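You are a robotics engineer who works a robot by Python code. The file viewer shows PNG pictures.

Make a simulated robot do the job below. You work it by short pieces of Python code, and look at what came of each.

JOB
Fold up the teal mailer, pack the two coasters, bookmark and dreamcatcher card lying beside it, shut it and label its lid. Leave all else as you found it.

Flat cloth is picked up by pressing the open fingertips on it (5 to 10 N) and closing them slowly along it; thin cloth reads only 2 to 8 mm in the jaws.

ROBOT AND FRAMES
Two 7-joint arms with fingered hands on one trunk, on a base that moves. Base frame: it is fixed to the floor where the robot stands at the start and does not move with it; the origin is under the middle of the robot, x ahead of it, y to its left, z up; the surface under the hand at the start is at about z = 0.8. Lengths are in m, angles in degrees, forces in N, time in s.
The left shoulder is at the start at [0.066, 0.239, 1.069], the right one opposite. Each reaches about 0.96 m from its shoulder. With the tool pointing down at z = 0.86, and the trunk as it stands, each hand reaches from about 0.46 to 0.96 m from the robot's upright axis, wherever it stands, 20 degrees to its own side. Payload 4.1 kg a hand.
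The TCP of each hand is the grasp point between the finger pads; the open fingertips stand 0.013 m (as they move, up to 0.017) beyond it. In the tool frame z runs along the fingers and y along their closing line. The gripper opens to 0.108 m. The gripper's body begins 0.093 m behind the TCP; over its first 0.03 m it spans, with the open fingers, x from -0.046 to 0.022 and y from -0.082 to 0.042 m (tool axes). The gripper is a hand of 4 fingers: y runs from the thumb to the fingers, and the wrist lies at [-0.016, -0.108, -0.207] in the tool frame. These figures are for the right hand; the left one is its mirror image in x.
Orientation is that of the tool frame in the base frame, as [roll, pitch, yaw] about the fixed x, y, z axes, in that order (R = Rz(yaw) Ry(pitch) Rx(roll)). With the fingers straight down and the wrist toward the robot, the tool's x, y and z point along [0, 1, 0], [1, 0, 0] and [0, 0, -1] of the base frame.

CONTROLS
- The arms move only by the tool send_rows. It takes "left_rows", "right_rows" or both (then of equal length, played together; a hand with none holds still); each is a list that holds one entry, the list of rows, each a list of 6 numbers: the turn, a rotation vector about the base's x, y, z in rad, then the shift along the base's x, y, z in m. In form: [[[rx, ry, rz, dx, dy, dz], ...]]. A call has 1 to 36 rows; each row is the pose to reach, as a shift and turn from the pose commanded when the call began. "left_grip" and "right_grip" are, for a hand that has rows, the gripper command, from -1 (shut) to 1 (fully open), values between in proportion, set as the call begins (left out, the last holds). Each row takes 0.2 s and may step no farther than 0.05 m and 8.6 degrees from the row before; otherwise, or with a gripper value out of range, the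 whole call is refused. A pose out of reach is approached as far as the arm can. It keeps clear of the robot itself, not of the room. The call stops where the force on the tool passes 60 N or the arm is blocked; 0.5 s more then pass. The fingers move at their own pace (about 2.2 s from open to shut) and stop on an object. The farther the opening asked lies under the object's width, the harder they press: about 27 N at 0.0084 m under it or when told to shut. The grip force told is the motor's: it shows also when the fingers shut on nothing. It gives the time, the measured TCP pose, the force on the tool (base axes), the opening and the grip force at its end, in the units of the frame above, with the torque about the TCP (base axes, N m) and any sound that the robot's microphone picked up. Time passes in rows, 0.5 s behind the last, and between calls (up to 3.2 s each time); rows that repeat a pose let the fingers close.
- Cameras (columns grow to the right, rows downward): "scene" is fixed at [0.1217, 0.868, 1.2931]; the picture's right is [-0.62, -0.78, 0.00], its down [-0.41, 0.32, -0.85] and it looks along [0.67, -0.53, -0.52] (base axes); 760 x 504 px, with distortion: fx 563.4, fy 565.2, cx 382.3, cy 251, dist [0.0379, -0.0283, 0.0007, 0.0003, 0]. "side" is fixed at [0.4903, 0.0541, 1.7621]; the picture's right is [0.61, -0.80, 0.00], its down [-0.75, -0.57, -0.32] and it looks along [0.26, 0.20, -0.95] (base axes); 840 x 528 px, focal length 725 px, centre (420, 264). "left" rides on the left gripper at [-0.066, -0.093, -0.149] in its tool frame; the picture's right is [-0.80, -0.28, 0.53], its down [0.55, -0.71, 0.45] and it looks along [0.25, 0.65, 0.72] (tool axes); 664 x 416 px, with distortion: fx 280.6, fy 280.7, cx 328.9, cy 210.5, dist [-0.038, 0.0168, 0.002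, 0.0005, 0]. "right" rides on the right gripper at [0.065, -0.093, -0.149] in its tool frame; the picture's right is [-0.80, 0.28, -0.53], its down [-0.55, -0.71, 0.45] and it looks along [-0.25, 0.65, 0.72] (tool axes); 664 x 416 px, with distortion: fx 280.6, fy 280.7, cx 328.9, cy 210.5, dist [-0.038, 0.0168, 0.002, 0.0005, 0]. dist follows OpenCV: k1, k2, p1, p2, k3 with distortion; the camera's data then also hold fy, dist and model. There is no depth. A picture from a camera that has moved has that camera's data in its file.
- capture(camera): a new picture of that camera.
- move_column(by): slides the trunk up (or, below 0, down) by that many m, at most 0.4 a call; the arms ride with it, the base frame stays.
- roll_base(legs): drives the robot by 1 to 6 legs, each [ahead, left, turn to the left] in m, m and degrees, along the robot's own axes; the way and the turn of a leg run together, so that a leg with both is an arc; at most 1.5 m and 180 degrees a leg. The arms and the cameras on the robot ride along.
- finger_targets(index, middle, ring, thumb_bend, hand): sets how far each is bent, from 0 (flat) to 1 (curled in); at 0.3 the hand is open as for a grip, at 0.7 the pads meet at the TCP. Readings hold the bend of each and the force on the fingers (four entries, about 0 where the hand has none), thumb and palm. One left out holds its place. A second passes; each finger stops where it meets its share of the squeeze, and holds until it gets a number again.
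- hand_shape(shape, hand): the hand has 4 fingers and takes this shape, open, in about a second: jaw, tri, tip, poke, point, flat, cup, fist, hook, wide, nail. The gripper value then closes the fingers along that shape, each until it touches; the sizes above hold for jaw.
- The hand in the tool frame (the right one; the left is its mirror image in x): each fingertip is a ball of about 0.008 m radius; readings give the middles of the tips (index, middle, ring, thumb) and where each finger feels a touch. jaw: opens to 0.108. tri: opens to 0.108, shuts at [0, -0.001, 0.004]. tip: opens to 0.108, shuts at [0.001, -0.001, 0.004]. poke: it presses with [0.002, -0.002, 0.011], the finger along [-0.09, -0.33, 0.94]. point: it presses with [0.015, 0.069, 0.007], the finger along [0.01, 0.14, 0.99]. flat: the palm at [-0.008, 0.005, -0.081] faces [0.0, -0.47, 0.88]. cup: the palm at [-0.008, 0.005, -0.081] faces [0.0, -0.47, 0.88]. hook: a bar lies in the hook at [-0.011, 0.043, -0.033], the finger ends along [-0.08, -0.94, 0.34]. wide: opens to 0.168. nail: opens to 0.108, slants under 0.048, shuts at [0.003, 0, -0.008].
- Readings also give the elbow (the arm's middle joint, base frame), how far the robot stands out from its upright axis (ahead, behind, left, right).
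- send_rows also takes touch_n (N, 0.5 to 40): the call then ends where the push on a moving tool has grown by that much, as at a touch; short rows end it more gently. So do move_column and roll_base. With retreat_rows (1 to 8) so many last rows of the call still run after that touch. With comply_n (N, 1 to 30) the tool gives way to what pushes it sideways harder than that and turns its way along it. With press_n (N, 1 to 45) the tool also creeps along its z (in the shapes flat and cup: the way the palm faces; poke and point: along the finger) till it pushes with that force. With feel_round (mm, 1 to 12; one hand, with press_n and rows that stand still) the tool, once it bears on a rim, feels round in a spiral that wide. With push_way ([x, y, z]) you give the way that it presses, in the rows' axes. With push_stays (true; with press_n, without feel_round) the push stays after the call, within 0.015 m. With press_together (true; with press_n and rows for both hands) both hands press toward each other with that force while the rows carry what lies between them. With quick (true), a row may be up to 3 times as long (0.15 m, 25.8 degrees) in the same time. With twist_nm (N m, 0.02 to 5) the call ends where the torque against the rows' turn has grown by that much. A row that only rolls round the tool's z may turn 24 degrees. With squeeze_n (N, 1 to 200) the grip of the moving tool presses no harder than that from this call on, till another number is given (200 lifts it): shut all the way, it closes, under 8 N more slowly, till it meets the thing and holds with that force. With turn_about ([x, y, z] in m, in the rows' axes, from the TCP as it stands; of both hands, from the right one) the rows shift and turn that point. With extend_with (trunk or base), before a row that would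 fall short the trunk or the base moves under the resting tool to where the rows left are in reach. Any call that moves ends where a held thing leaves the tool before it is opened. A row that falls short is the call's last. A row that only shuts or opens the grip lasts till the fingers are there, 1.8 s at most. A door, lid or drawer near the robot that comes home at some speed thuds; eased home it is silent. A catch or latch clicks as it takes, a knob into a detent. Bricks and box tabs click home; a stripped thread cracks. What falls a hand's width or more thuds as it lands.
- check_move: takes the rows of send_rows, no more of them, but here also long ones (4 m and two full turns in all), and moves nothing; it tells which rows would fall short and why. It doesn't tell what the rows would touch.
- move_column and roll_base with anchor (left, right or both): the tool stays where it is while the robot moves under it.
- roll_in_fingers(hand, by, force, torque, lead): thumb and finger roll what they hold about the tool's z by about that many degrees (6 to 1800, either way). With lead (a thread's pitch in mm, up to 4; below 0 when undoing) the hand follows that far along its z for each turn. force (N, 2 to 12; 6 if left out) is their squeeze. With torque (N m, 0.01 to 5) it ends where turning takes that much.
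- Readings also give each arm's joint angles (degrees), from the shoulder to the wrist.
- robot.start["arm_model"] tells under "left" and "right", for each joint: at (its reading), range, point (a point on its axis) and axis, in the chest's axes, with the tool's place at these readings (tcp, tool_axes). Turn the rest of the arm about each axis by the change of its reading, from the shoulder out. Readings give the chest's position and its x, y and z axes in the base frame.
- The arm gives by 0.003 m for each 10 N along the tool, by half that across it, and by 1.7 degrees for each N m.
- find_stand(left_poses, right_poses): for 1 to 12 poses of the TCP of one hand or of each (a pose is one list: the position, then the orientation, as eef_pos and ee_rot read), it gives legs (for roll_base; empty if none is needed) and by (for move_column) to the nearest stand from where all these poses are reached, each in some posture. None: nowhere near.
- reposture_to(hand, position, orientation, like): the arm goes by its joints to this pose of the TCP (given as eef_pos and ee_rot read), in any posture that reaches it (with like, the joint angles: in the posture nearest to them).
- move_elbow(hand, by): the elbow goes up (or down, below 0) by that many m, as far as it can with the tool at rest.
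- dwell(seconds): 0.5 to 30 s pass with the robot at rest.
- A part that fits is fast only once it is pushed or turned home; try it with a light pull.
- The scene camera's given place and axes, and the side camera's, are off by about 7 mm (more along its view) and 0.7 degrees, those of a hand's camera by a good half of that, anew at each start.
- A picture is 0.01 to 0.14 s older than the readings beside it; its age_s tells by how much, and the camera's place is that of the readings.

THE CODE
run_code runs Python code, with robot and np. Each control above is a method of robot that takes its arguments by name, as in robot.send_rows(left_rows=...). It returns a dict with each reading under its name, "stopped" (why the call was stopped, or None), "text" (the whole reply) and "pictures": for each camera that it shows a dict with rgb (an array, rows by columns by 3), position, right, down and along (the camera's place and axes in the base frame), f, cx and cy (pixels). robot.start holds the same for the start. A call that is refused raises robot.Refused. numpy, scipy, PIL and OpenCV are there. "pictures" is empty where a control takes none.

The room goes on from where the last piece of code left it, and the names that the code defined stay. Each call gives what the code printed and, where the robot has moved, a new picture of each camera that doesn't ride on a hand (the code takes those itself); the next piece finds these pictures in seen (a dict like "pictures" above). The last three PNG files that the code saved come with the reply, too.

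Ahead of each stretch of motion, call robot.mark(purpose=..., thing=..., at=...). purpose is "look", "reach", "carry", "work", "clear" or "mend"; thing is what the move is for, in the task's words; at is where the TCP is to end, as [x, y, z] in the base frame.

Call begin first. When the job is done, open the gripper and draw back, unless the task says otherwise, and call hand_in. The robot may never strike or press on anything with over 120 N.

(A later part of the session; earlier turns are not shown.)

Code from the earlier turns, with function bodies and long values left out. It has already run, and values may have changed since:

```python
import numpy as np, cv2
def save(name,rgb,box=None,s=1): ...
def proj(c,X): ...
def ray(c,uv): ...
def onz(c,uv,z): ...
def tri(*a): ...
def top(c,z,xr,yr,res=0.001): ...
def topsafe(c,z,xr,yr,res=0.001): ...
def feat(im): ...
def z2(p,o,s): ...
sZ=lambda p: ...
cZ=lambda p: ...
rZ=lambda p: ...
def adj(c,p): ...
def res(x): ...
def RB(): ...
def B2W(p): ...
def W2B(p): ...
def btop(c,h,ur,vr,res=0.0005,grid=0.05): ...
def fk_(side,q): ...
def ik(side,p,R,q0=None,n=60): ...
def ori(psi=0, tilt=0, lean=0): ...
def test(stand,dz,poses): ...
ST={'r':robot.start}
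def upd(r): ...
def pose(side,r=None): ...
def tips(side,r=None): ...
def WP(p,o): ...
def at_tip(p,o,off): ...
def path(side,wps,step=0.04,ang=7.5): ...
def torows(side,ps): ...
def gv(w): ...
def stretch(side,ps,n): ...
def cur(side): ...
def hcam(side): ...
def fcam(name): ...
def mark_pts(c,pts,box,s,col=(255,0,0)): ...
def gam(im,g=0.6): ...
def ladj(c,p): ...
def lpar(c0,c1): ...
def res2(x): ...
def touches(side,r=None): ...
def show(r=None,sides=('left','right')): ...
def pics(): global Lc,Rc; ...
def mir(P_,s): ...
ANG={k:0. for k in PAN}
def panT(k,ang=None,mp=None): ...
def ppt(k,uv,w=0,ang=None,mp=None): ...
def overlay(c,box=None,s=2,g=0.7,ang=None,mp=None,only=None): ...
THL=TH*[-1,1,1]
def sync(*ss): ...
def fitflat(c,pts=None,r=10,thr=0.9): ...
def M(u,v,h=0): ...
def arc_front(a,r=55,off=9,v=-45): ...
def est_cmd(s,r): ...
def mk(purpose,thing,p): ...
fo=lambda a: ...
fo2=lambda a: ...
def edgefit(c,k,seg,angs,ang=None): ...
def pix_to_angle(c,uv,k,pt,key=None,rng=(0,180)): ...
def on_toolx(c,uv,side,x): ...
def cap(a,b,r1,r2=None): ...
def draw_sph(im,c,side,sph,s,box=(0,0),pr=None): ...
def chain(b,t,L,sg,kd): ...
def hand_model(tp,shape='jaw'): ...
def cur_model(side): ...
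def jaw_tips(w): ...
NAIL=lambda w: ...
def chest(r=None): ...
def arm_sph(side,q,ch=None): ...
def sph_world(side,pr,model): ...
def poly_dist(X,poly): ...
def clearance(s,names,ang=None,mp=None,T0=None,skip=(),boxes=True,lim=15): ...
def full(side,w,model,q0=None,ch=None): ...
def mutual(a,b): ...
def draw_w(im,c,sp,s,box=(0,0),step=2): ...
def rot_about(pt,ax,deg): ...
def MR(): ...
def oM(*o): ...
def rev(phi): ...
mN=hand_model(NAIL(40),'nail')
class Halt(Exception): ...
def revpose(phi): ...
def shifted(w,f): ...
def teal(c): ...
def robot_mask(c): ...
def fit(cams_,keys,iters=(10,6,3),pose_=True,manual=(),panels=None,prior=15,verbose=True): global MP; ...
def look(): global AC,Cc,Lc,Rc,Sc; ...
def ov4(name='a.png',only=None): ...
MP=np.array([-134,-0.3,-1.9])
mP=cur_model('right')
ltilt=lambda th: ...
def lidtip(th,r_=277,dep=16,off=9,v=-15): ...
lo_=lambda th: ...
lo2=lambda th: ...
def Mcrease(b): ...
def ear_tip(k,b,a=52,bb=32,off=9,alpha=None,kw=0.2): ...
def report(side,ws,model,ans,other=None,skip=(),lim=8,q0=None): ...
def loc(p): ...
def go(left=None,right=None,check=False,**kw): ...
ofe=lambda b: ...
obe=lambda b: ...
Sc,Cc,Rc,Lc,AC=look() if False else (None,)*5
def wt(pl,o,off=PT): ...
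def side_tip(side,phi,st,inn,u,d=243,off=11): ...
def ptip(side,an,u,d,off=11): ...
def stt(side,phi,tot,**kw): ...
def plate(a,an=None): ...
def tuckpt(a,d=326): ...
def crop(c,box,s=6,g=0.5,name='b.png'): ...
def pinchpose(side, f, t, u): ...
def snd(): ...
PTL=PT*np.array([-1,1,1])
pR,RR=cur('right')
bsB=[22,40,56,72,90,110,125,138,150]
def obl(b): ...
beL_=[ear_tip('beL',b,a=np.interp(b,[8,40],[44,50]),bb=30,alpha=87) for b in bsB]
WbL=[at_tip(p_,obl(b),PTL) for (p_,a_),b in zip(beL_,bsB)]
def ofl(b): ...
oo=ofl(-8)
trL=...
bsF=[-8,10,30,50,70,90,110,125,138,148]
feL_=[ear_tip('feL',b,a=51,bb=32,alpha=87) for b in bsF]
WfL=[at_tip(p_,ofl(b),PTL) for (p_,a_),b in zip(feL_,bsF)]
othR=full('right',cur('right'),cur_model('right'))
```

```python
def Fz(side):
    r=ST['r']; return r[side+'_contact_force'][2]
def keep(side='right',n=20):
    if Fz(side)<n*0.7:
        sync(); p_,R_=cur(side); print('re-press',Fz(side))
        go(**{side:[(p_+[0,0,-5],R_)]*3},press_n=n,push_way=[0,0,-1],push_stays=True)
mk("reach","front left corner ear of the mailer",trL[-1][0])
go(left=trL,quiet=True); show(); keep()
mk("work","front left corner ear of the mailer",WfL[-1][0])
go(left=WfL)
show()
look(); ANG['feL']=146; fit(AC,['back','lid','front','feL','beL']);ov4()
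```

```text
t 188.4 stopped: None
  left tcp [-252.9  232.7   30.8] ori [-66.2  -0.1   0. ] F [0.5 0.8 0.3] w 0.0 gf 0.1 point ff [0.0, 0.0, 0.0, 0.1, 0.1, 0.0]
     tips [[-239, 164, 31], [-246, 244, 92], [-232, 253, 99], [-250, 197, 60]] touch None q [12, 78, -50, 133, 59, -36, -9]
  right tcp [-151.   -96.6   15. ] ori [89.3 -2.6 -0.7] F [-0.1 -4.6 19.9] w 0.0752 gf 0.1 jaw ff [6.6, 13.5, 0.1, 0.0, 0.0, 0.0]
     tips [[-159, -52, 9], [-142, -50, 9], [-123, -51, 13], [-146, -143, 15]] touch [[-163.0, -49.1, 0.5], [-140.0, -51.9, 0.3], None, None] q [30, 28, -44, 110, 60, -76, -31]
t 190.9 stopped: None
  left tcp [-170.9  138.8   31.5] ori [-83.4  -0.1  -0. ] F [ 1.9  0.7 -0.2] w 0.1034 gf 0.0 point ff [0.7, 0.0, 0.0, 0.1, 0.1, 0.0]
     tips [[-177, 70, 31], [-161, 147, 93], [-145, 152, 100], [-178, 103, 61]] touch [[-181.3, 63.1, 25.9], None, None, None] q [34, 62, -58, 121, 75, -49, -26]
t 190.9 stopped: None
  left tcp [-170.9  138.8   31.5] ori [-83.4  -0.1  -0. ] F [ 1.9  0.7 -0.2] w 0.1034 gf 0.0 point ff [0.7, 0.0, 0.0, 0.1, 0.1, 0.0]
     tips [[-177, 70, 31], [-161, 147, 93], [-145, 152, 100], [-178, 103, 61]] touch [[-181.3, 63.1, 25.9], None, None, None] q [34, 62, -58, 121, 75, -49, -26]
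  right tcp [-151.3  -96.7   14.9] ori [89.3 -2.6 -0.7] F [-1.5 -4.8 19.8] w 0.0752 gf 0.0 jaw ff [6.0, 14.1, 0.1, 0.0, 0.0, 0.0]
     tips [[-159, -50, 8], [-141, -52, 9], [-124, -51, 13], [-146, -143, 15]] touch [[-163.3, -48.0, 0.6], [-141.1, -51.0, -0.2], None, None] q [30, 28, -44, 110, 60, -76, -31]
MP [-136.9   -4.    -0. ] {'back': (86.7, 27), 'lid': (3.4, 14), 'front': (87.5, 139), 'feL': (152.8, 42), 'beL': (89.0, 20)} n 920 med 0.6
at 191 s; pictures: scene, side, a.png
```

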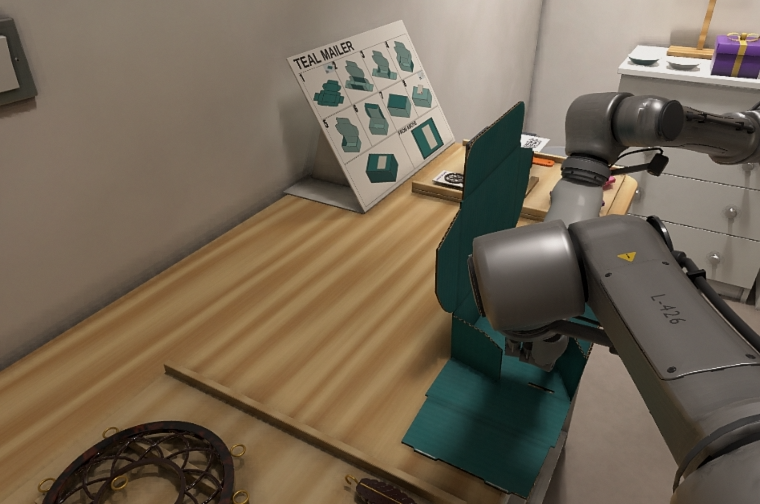

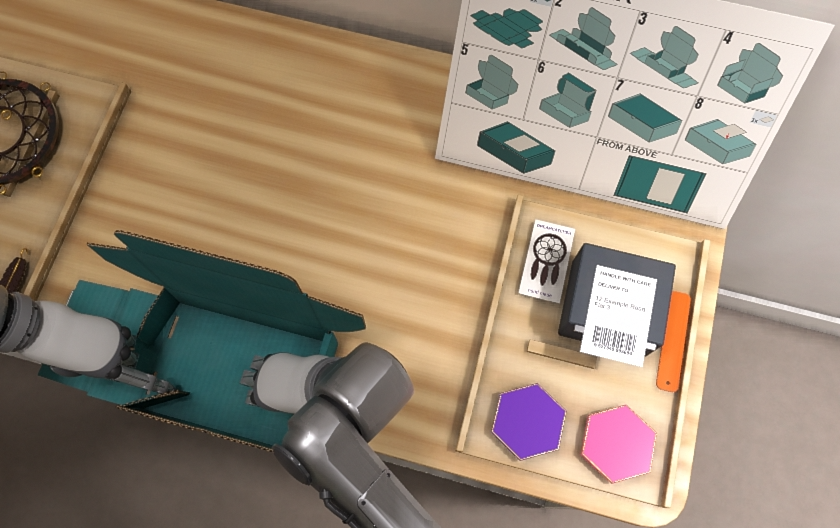

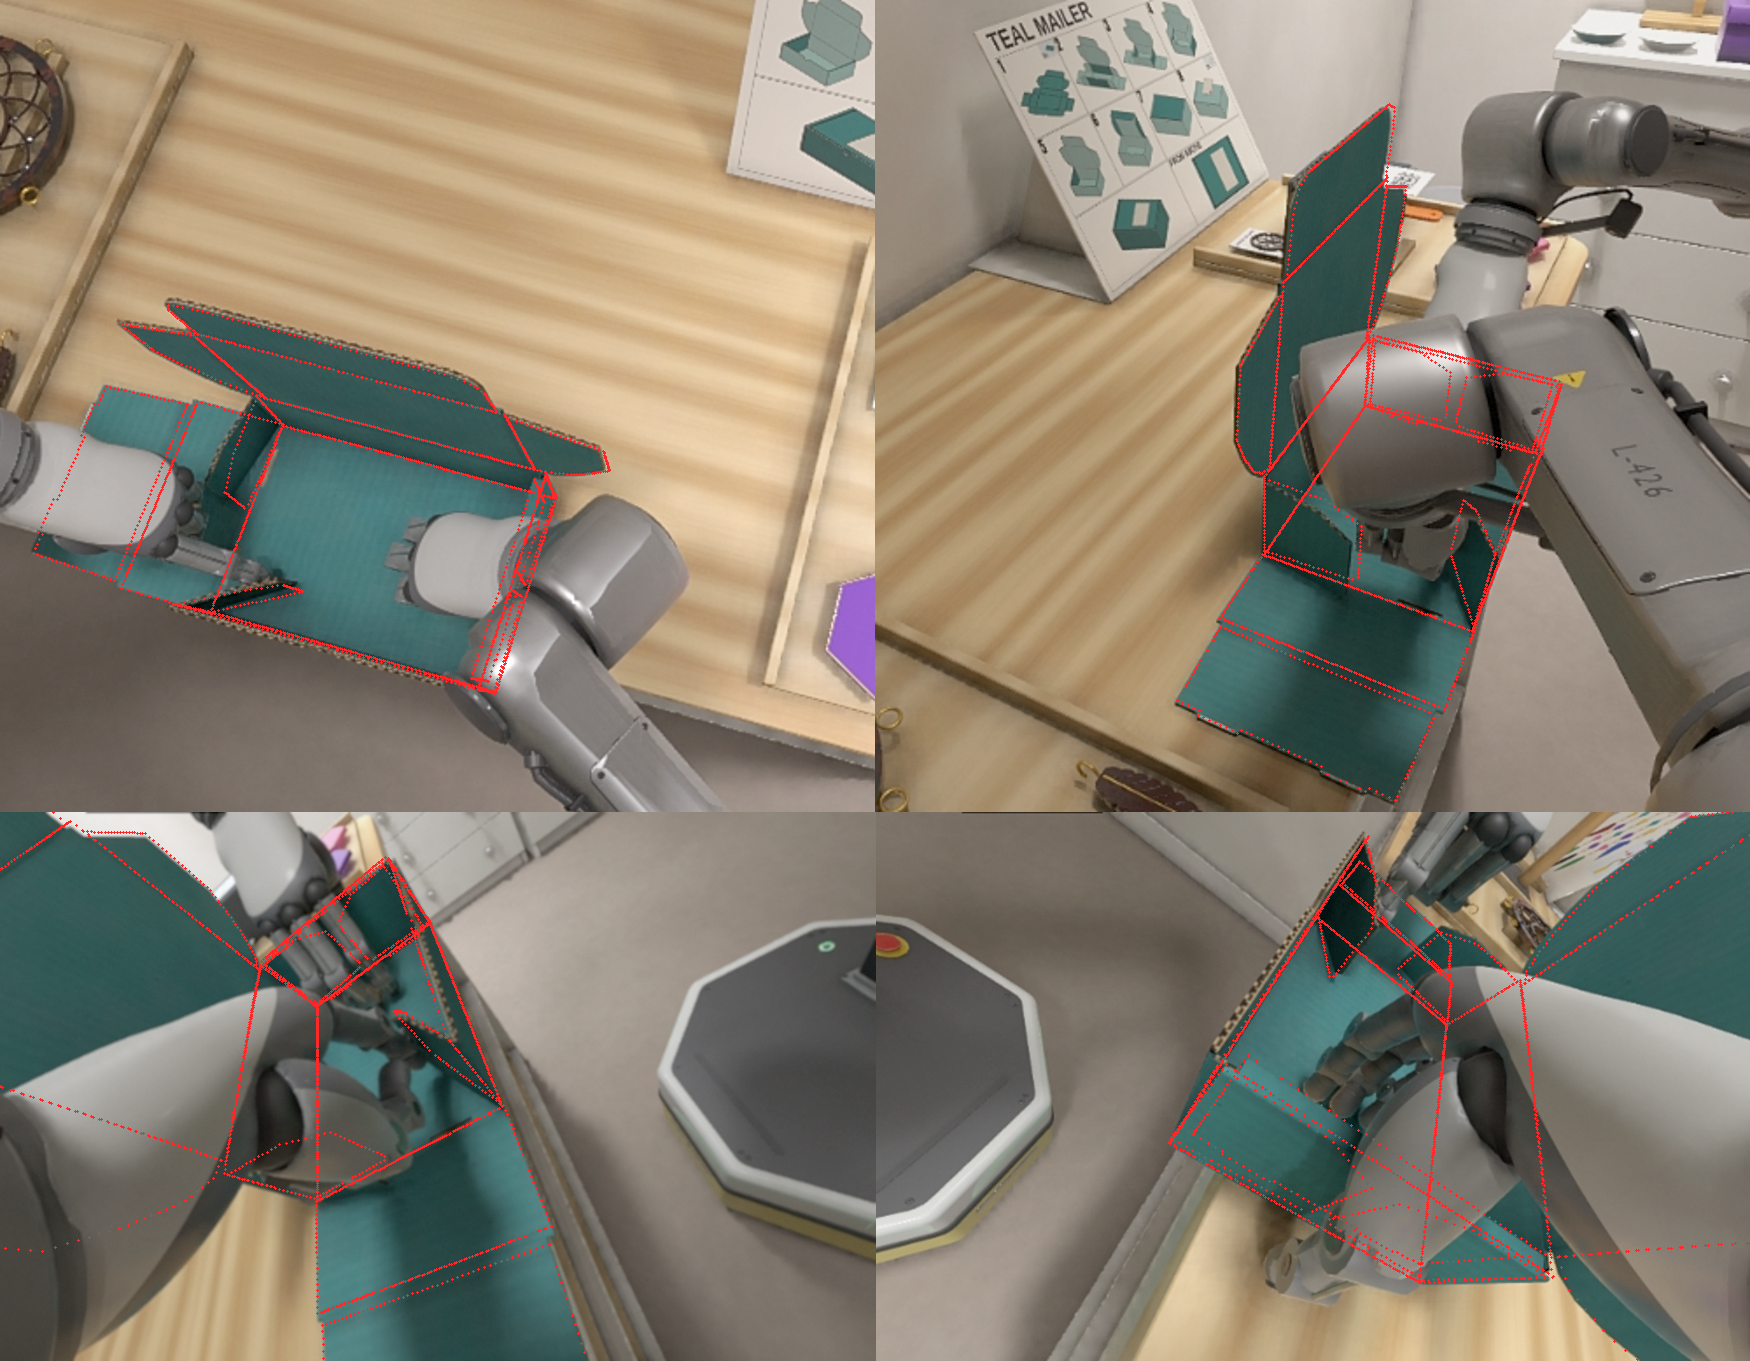

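```python
ANG.update(feL=74,beL=73,front=87,back=86.5,lid=3.5)
retL=[wt((-38,130,37),oM(-80,0,0),PTL),(M(-52,245,52),oM(-75,15,0))]
oHL=oM(-65,35,0)
hookL=[wt((-62,288,12),oHL,THL),wt((-62,279,-15),oHL,THL),wt((-61,266,-16),oHL,THL),wt((-60,244,-15),oHL,THL)]
S1=[]
for phi,st,inn,u,ps,tl,d in [(4,5,5,-59,65,35,242),(15,7,7,-55,65,35,242),(30,8,8,-45,67,35,242),(45,9,9,-35,70,35,241),(60,10,10,-22,72,35,240),(75,10,10,-12,75,35,240),(89,11,11,-6,75,35,239),(91,26,10,-5,75,32,238),(91,44,10,-4,75,28,237),(91,62,10,-4,75,24,236)]:
    p_,an=side_tip('L',phi,st,inn,u,d=d)
    an['feL']=an['beL']=max(74,phi)
    S1.append((at_tip(p_,oM(-ps,tl,0),THL),an))
WS1=[(s[0][0],s[0][1],20) for s in S1]
relL=[];relA=[]
for phi,tot,ps,tl in [(88,56,76,28),(78,46,80,32),(62,42,84,35),(45,40,86,35)]:
    an=stt('L',phi,tot); relL.append(at_tip(ptip('L',an,-4,238),oM(-ps,tl,0),THL)); relA.append(an)
restL=stt('L',42,40,beL=73,feL=74)
relL+= [(M(-6,208,138),oM(-88,35,0)),(M(-8,262,126),oM(-90,35,0))]; relA+=[restL]*2
othR=full('right',cur('right'),cur_model('right'))
report('left',retL,mP,[ANG]*2,other=othR)
report('left',hookL+[s[0] for s in S1]+relL,mN,[ANG]*4+[s[1] for s in S1]+relA,other=othR,lim=10)
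go(left=retL+hookL+[s[0] for s in S1],check=True)
```

```text
0 [-173  197   36] {'index/feL': 3, 'indextip/feL': -2} ('indextip', 'middle', 142) [120 -45 -32] 
1 [-189  241   52] {} ('indextip', 'middle', 191) [117 -35 -59] 
0 [-187  258   21] {} ('index', 'middle', 249) [103 -42 -88] 
1 [-187  249   -6] {'indextip/inL': 9, 'thumbtip/table': 8} ('index', 'middle', 240) [101 -42 -90] 
2 [-186  236   -7] {'indextip/inL': 8, 'thumbtip/inL': 8, 'thumbtip/table': 7} ('index', 'middle', 227) [102 -40 -89] 
3 [-185  214   -6] {'indextip/inL': 9, 'thumb/inL': 2, 'thumbtip/inL': 4, 'thumbtip/table': 6} ('index', 'middle', 205) [104 -36 -87] 
4 [-184  213   17] {'thumb/inL': 2, 'thumbtip/inL': 0, 'thumbtip/table': 9} ('index', 'middle', 204) [108 -34 -84] 
5 [-180  208   46] {'thumb/inL': 6, 'thumbtip/inL': 0} ('index', 'middle', 202) [112 -32 -80] 
6 [-171  193   79] {'thumbtip/inL': 0} ('index', 'middle', 195) [115 -30 -75] 
7 [-163  168  106] {'thumbtip/inL': 0} ('indextip', 'middle', 182) [118 -30 -70] 
8 [-151  138  125] {'thumbtip/inL': 0} ('indextip', 'middle', 163) [119 -28 -64] 
9 [-142  105  136] {'thumbtip/inL': 0} ('indextip', 'middle', 139) [119 -28 -59] 
10 [-136   72  137] {'thumbtip/inL': 0} ('indextip', 'middle', 111) [121 -23 -52] 
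11 [-135   54  130] {'thumbtip/inL': 0} ('indextip', 'middle', 91) [122 -17 -41] 
12 [-134   40  118] {'thumb/inL': 10, 'thumbtip/inL': 0} ('indextip', 'middle', 71) [122 -15 -24] 
13 [-134   29  102] {'thumb/inL': 5, 'thumbtip/inL': 0} ('indextip', 'middle', 52) [122 -19 -14] 
14 [-134   43  118] {'thumbtip/inL': 0} ('indextip', 'middle', 74) [122 -15 -29] 
15 [-136   71  129] {'thumbtip/inL': 0} ('indextip', 'middle', 105) [117 -27 -58] 
16 [-138  109  128] {'thumbtip/inL': 0} ('indextip', 'middle', 139) [110 -41 -72] 
17 [-139  145  114] {'middle/inL': 10, 'ring/inL': 10, 'ringtip/inL': 10, 'thumbtip/inL': 0} ('indextip', 'middle', 163) [105 -49 -79] 
18 [-143  204  138] {} ('indextip', 'middle', 227) [101 -58 -83] 
19 [-145  258  126] {} ('indextip', 'middle', 271) [ 92 -69 -89] 
21 rows: every row is in reach
at 191 s; pictures: scene, side
```

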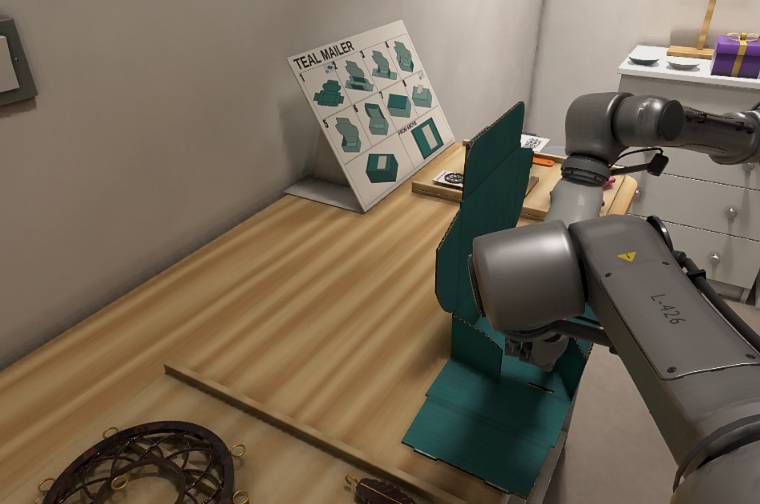

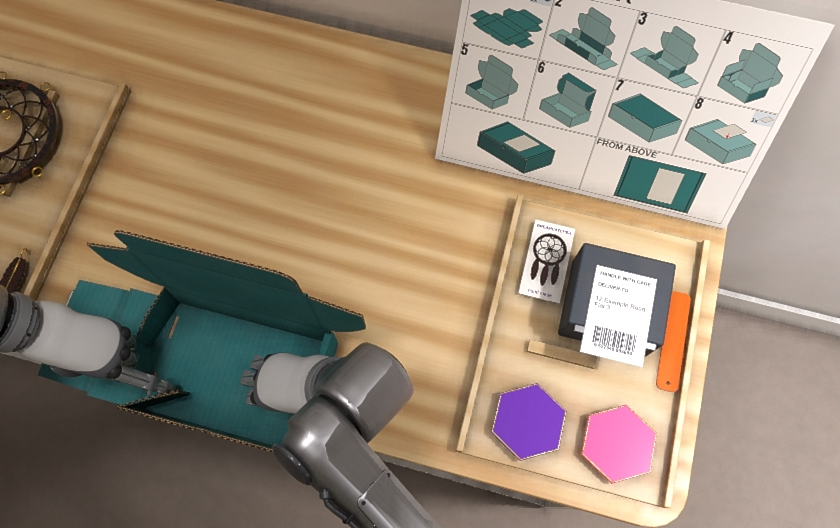

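```python
S1=[]
for phi,st,inn,u,ps,tl,d in [(4,5,5,-59,65,35,242),(15,7,7,-55,65,35,242),(30,8,8,-45,68,35,242),(45,9,9,-35,72,35,241),(60,10,10,-22,76,34,240),(75,10,10,-12,80,32,240),(89,11,11,-6,83,30,239),(91,26,10,-5,85,28,238),(91,44,10,-4,85,25,237),(91,62,10,-4,85,22,236)]:
    p_,an=side_tip('L',phi,st,inn,u,d=d)
    S1.append((at_tip(p_,oM(-ps,tl,0),THL),an))
WS1=[(s[0][0],s[0][1],20) for s in S1]
mk("clear","front left corner ear of the mailer",retL[-1][0])
go(left=retL,quiet=True)
upd(robot.hand_shape(shape='nail',hand='left'))
keep()
mk("reach","left side flap of the mailer",hookL[-1][0])
go(left=[(hookL[0][0],hookL[0][1],12),(hookL[1][0],hookL[1][1],10)],lg=40)
look(); fit(AC,['back','front','feL','beL']);ov4()
```

```text
t 195.0 stopped: None
  left tcp [-188.9  246.9   -6.3] ori [-64.7  35.1  -0.4] F [-0.4 -0.3  0.2] w 0.0423 gf 0.1 nail ff [0.0, 0.1, 0.1, 0.0, 0.0, 0.0]
     tips [[-183, 230, 16], [-193, 280, 33], [-181, 294, 38], [-200, 274, -16]] touch None q [-1, 60, -23, 101, 134, -41, -91]
MP [-136.    -3.4    0.3] {'back': (86.8, 30), 'front': (87.0, 203), 'feL': (89.8, 42), 'beL': (89.9, 30)} n 1206 med 0.73
at 195 s; pictures: scene, side, a.png
```

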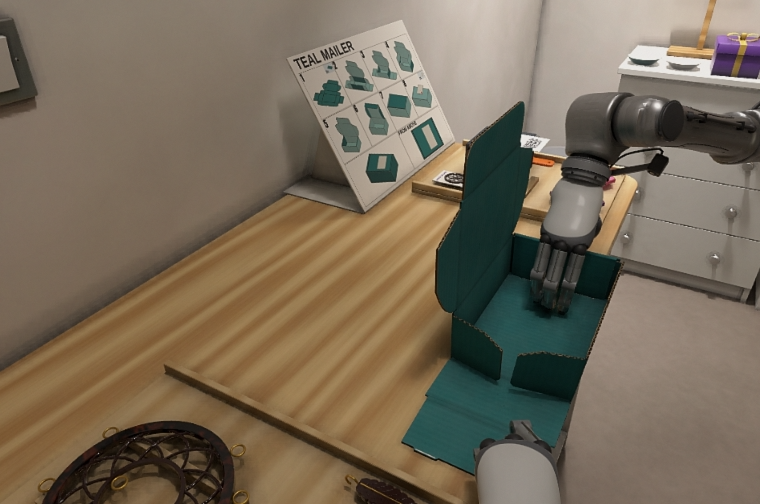

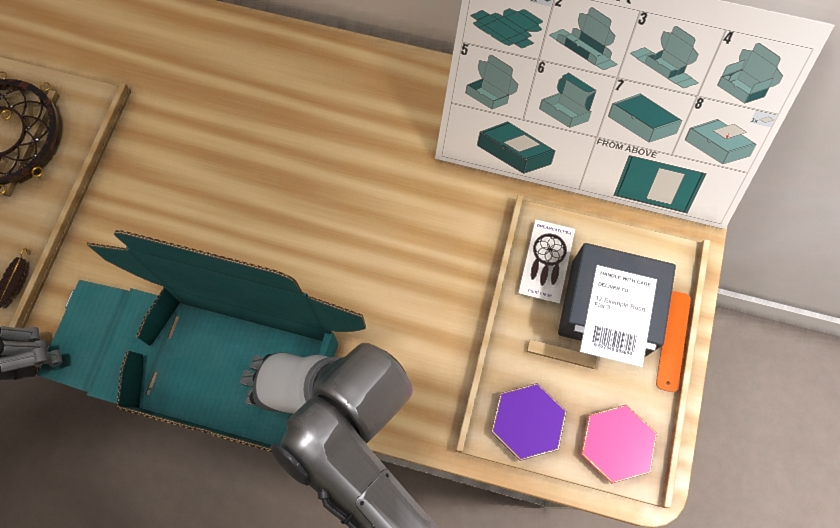

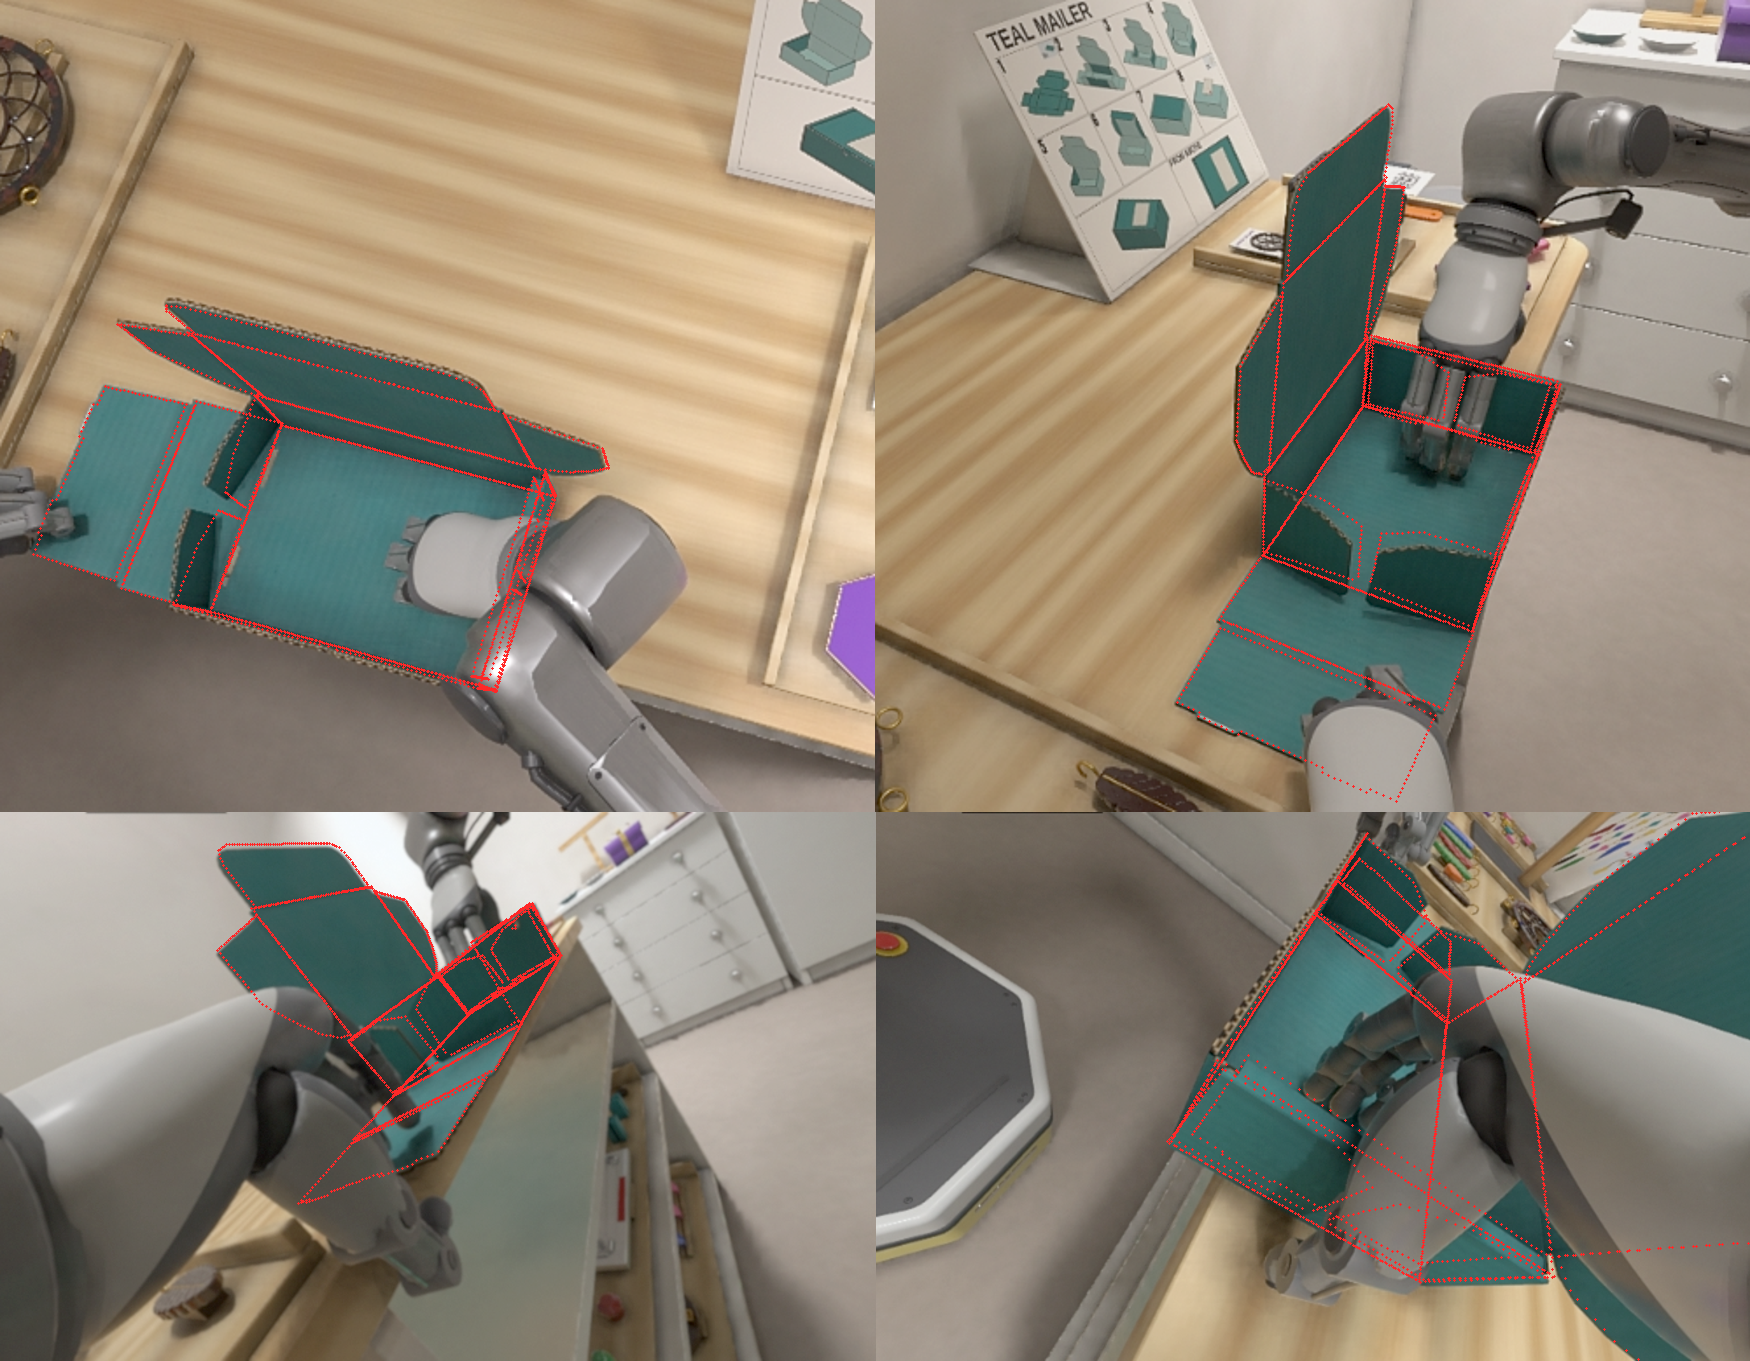

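```python
hk=[wt((-59.5,264,-15),oHL,THL),wt((-58.5,244,-14),oHL,THL)]
go(left=[(hk[0][0],hk[0][1],15),(hk[1][0],hk[1][1],15)],quiet=True)
mk("work","left side wall of the mailer",WS1[6][0])
go(left=WS1[:3]); 
show()
look(); ANG.update(sideL=30,stripL=8,inL=8,feL=80,beL=80); fit(AC,['sideL','back','front']);ov4()
```

```text
t 197.7 stopped: None
  left tcp [-173.1  193.8   78.8] ori [-68.   35.    0.2] F [-0.5  0.9 -1.1] w 0.0415 gf 0.2 nail ff [0.1, 0.0, 0.0, 0.0, 1.7, 0.0]
     tips [[-167, 176, 101], [-176, 227, 118], [-163, 240, 124], [-183, 221, 69]] touch [None, None, None, [-182.1, 216.0, 74.5]] q [7, 68, -29, 115, 131, -31, -77]
t 197.7 stopped: None
  left tcp [-173.1  193.8   78.8] ori [-68.   35.    0.2] F [-0.5  0.9 -1.1] w 0.0415 gf 0.2 nail ff [0.1, 0.0, 0.0, 0.0, 1.7, 0.0]
     tips [[-167, 176, 101], [-176, 227, 118], [-163, 240, 124], [-183, 221, 69]] touch [None, None, None, [-182.1, 216.0, 74.5]] q [7, 68, -29, 115, 131, -31, -77]
  right tcp [-151.1  -96.2   14.9] ori [89.3 -2.7 -0.9] F [-0.8 -4.3 20.5] w 0.0747 gf 0.0 jaw ff [2.5, 17.4, 0.0, 0.0, 0.1, 0.0]
     tips [[-159, -52, 8], [-141, -51, 9], [-123, -51, 13], [-146, -142, 15]] touch [[-163.2, -47.6, 1.0], [-141.1, -50.3, -0.3], None, None] q [29, 28, -44, 110, 59, -76, -31]
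MP [-137.    -3.9    0.1] {'sideL': (28.2, 91), 'back': (84.7, 44), 'front': (87.8, 154)} n 1121 med 0.68
at 198 s; pictures: scene, side, a.png
```

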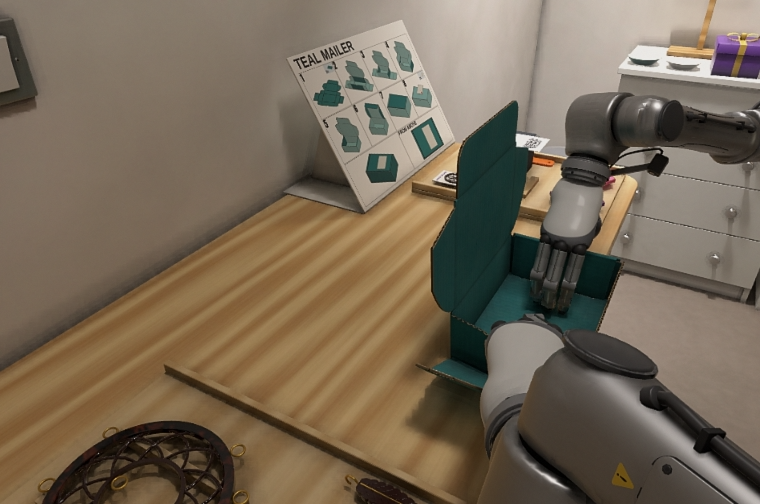

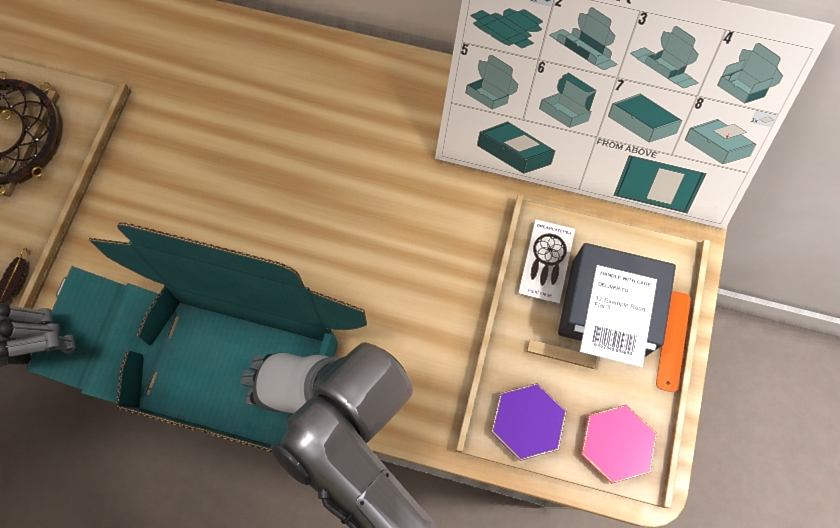

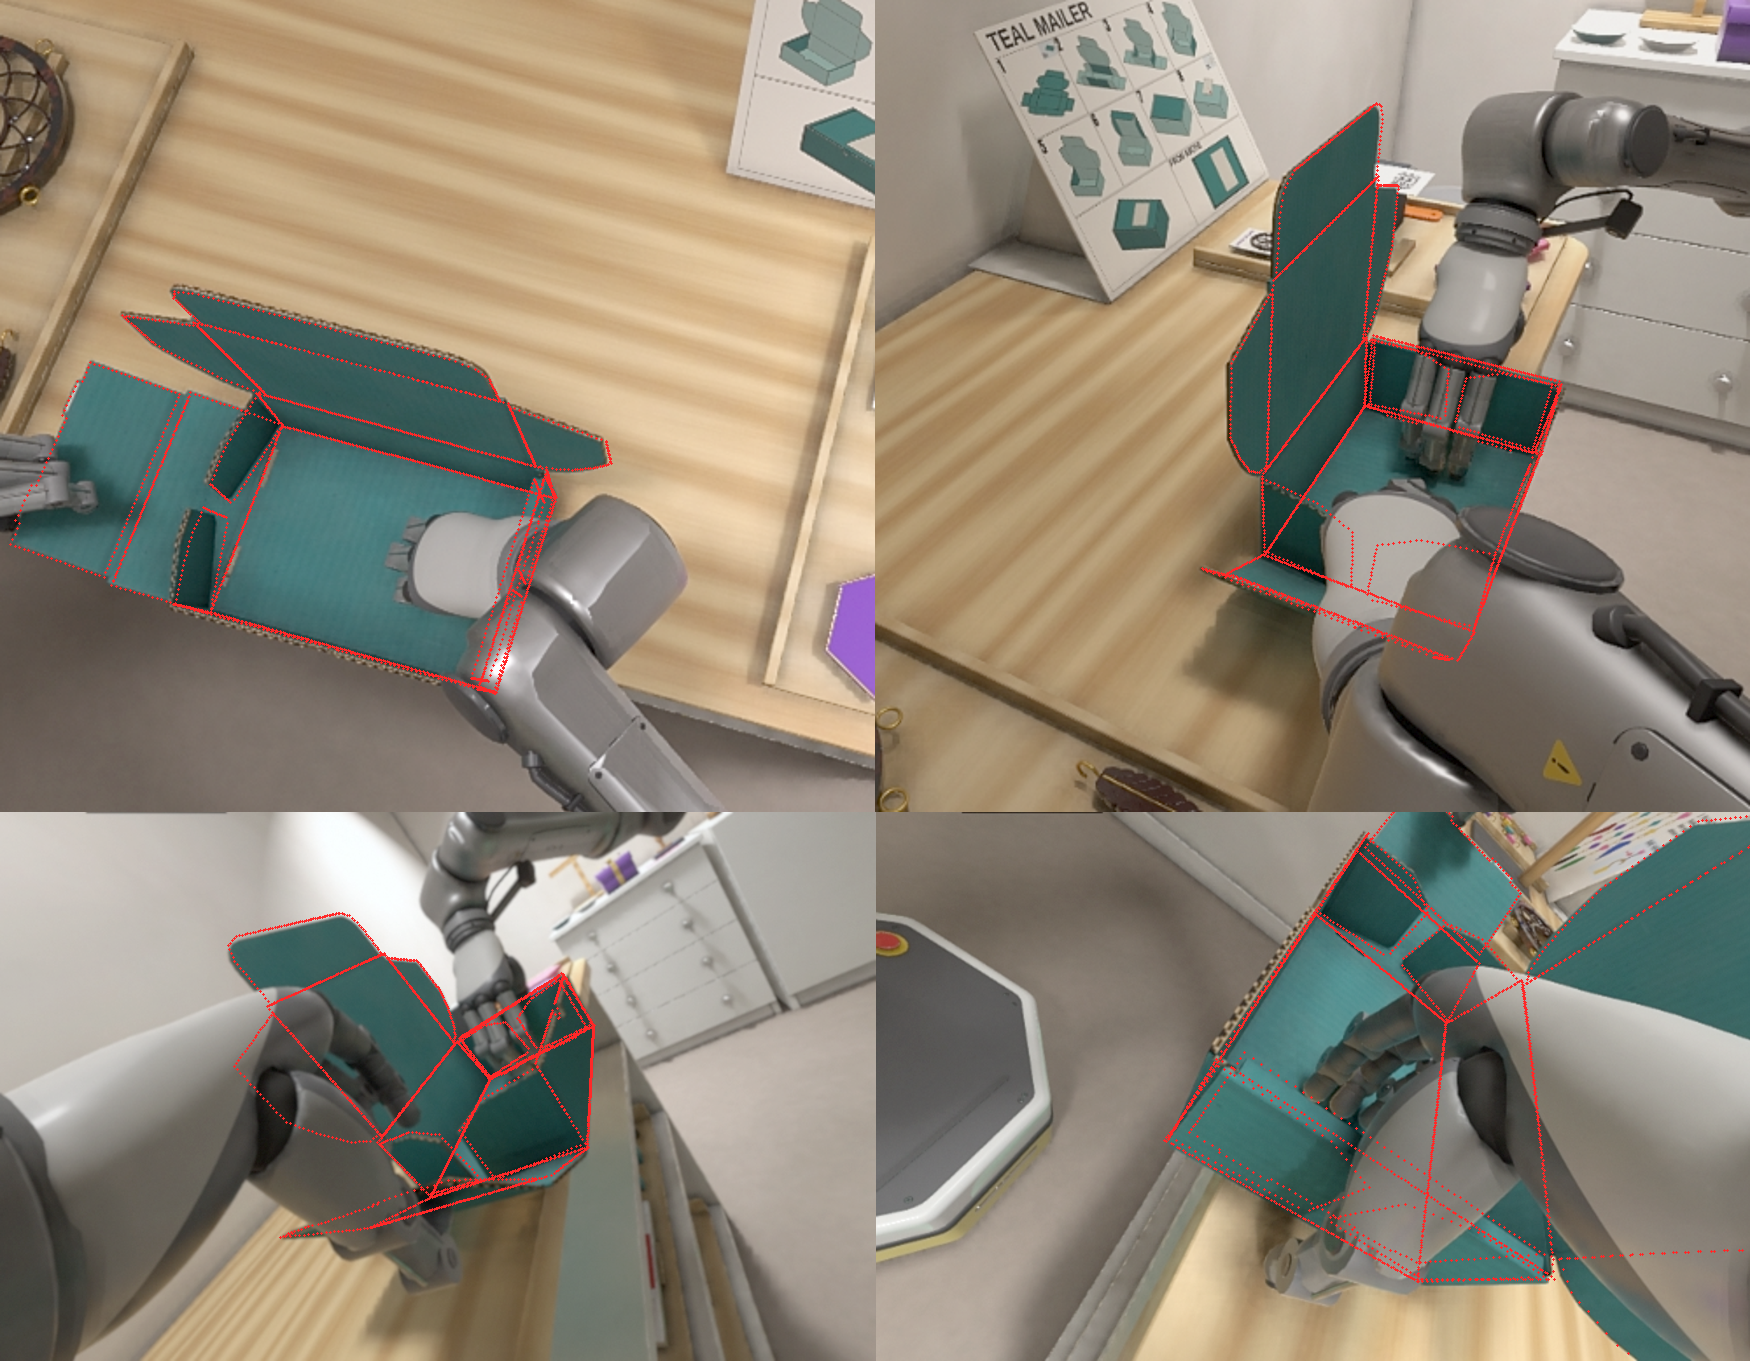

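```python
go(left=WS1[3:7]); 
mk("work","left inner wall of the mailer",WS1[-1][0])
go(left=[(w[0],w[1],12) for w in WS1[7:]])
show()
look(); ANG.update(stt('L',91,70,feL=90,beL=90)); fit(AC,['sideL','stripL','back','front']);ov4()
```

```text
t 199.7 stopped: None
  left tcp [-139.2   71.1  134.3] ori [-82.9  30.2   0.3] F [0.5 0.4 1.1] w 0.0409 gf 0.0 nail ff [0.1, 0.0, 0.0, 0.0, 0.0, 0.0]
     tips [[-138, 51, 155], [-133, 101, 176], [-118, 110, 182], [-143, 100, 128]] touch None q [35, 64, -48, 118, 115, -33, -54]
t 201.5 stopped: None
  left tcp [-139.    29.2  100.7] ori [-85.3  22.    0.2] F [ 1.1 -0.1  0.5] w 0.0409 gf 0.1 nail ff [0.1, 0.0, 0.1, 0.1, 0.0, 0.0]
     tips [[-138, 6, 118], [-131, 52, 146], [-115, 60, 153], [-141, 59, 98]] touch None q [44, 59, -62, 118, 97, -30, -39]
t 201.5 stopped: None
  left tcp [-139.    29.2  100.7] ori [-85.3  22.    0.2] F [ 1.1 -0.1  0.5] w 0.0409 gf 0.1 nail ff [0.1, 0.0, 0.1, 0.1, 0.0, 0.0]
     tips [[-138, 6, 118], [-131, 52, 146], [-115, 60, 153], [-141, 59, 98]] touch None q [44, 59, -62, 118, 97, -30, -39]
  right tcp [-151.1  -96.4   14.9] ori [89.4 -2.7 -0.9] F [-0.9 -2.8 19.5] w 0.0749 gf 0.0 jaw ff [1.9, 17.7, 0.0, 0.0, 0.1, 0.0]
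     tips [[-159, -50, 8], [-141, -51, 9], [-124, -51, 13], [-146, -142, 15]] touch [[-163.2, -47.6, 0.3], [-142.6, -51.2, -0.1], None, None] q [30, 28, -44, 110, 59, -76, -31]
MP [-138.    -3.9   -0.1] {'sideL': (81.3, 56), 'stripL': (70.6, 5), 'back': (84.4, 28), 'front': (88.7, 152)} n 799 med 0.5
at 201 s; pictures: scene, side, a.png
```

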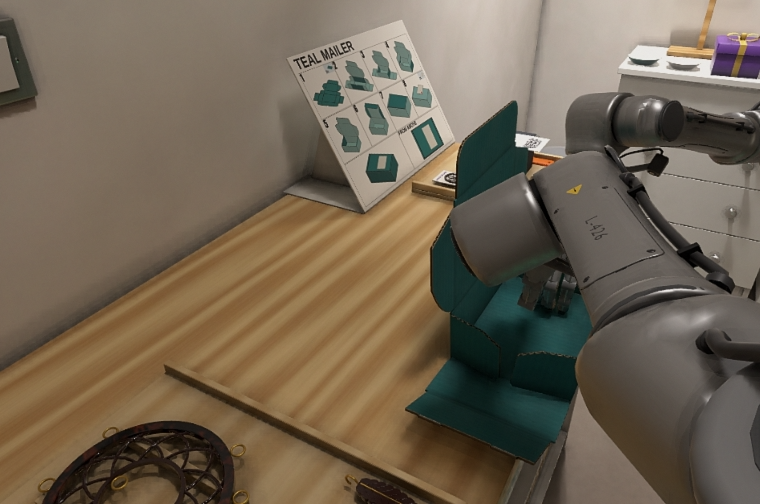

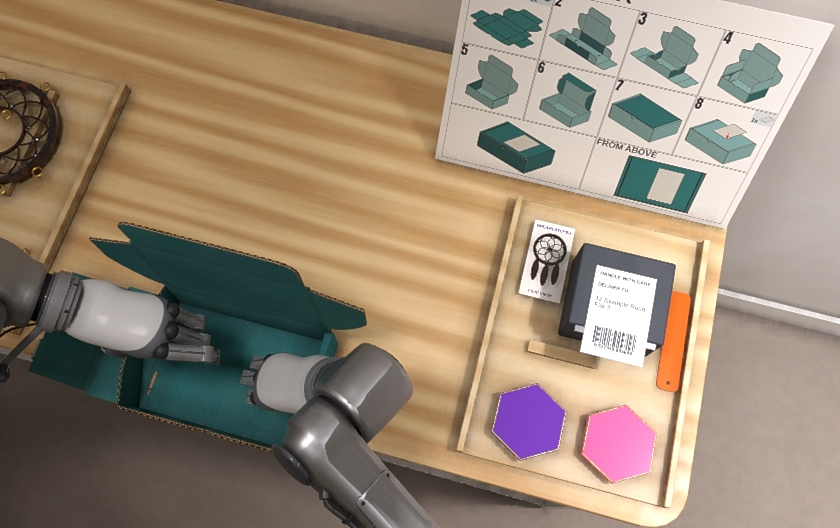

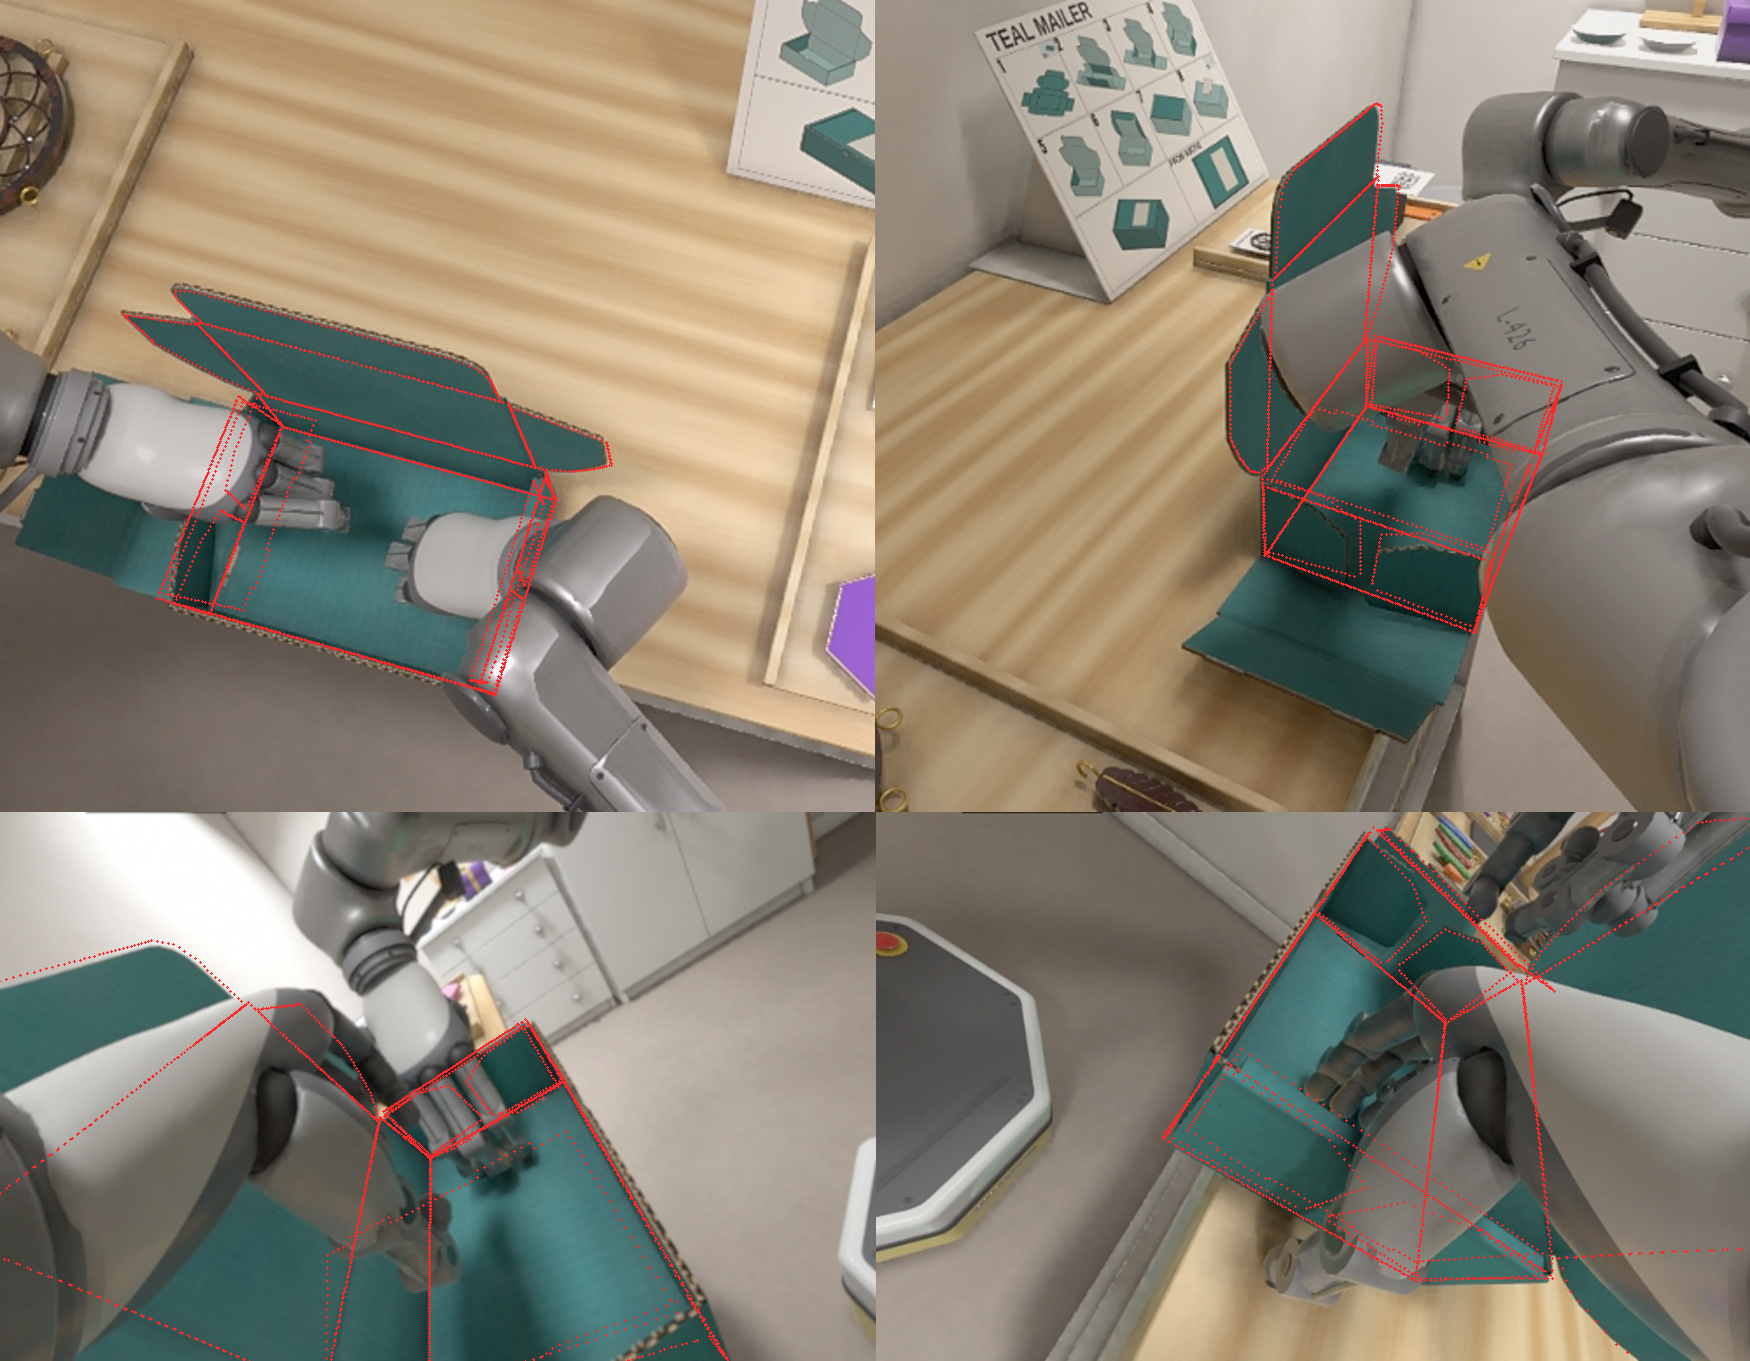

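```python
MP[:]=[-137,-3.9,0.1]
ANG.update(sideL=12,stripL=34,inL=0,feL=74,beL=74)
fit(AC,['sideL','stripL','back','front'],iters=(10,8,5,3));ov4()
for k_,uv in (('sideL',(0,182)),('inL',(0,256))): print(np.round(loc(ppt(k_,uv,0)[0]),1))
```

```text
MP [-137.8   -4.2   -0.2] {'sideL': (8.5, 56), 'stripL': (19.3, 0), 'back': (84.4, 32), 'front': (88.5, 147)} n 794 med 0.56
[ -0.  181.2  10.5]
[ -0.  246.7  45.1]
at 201 s; pictures: a.png
```

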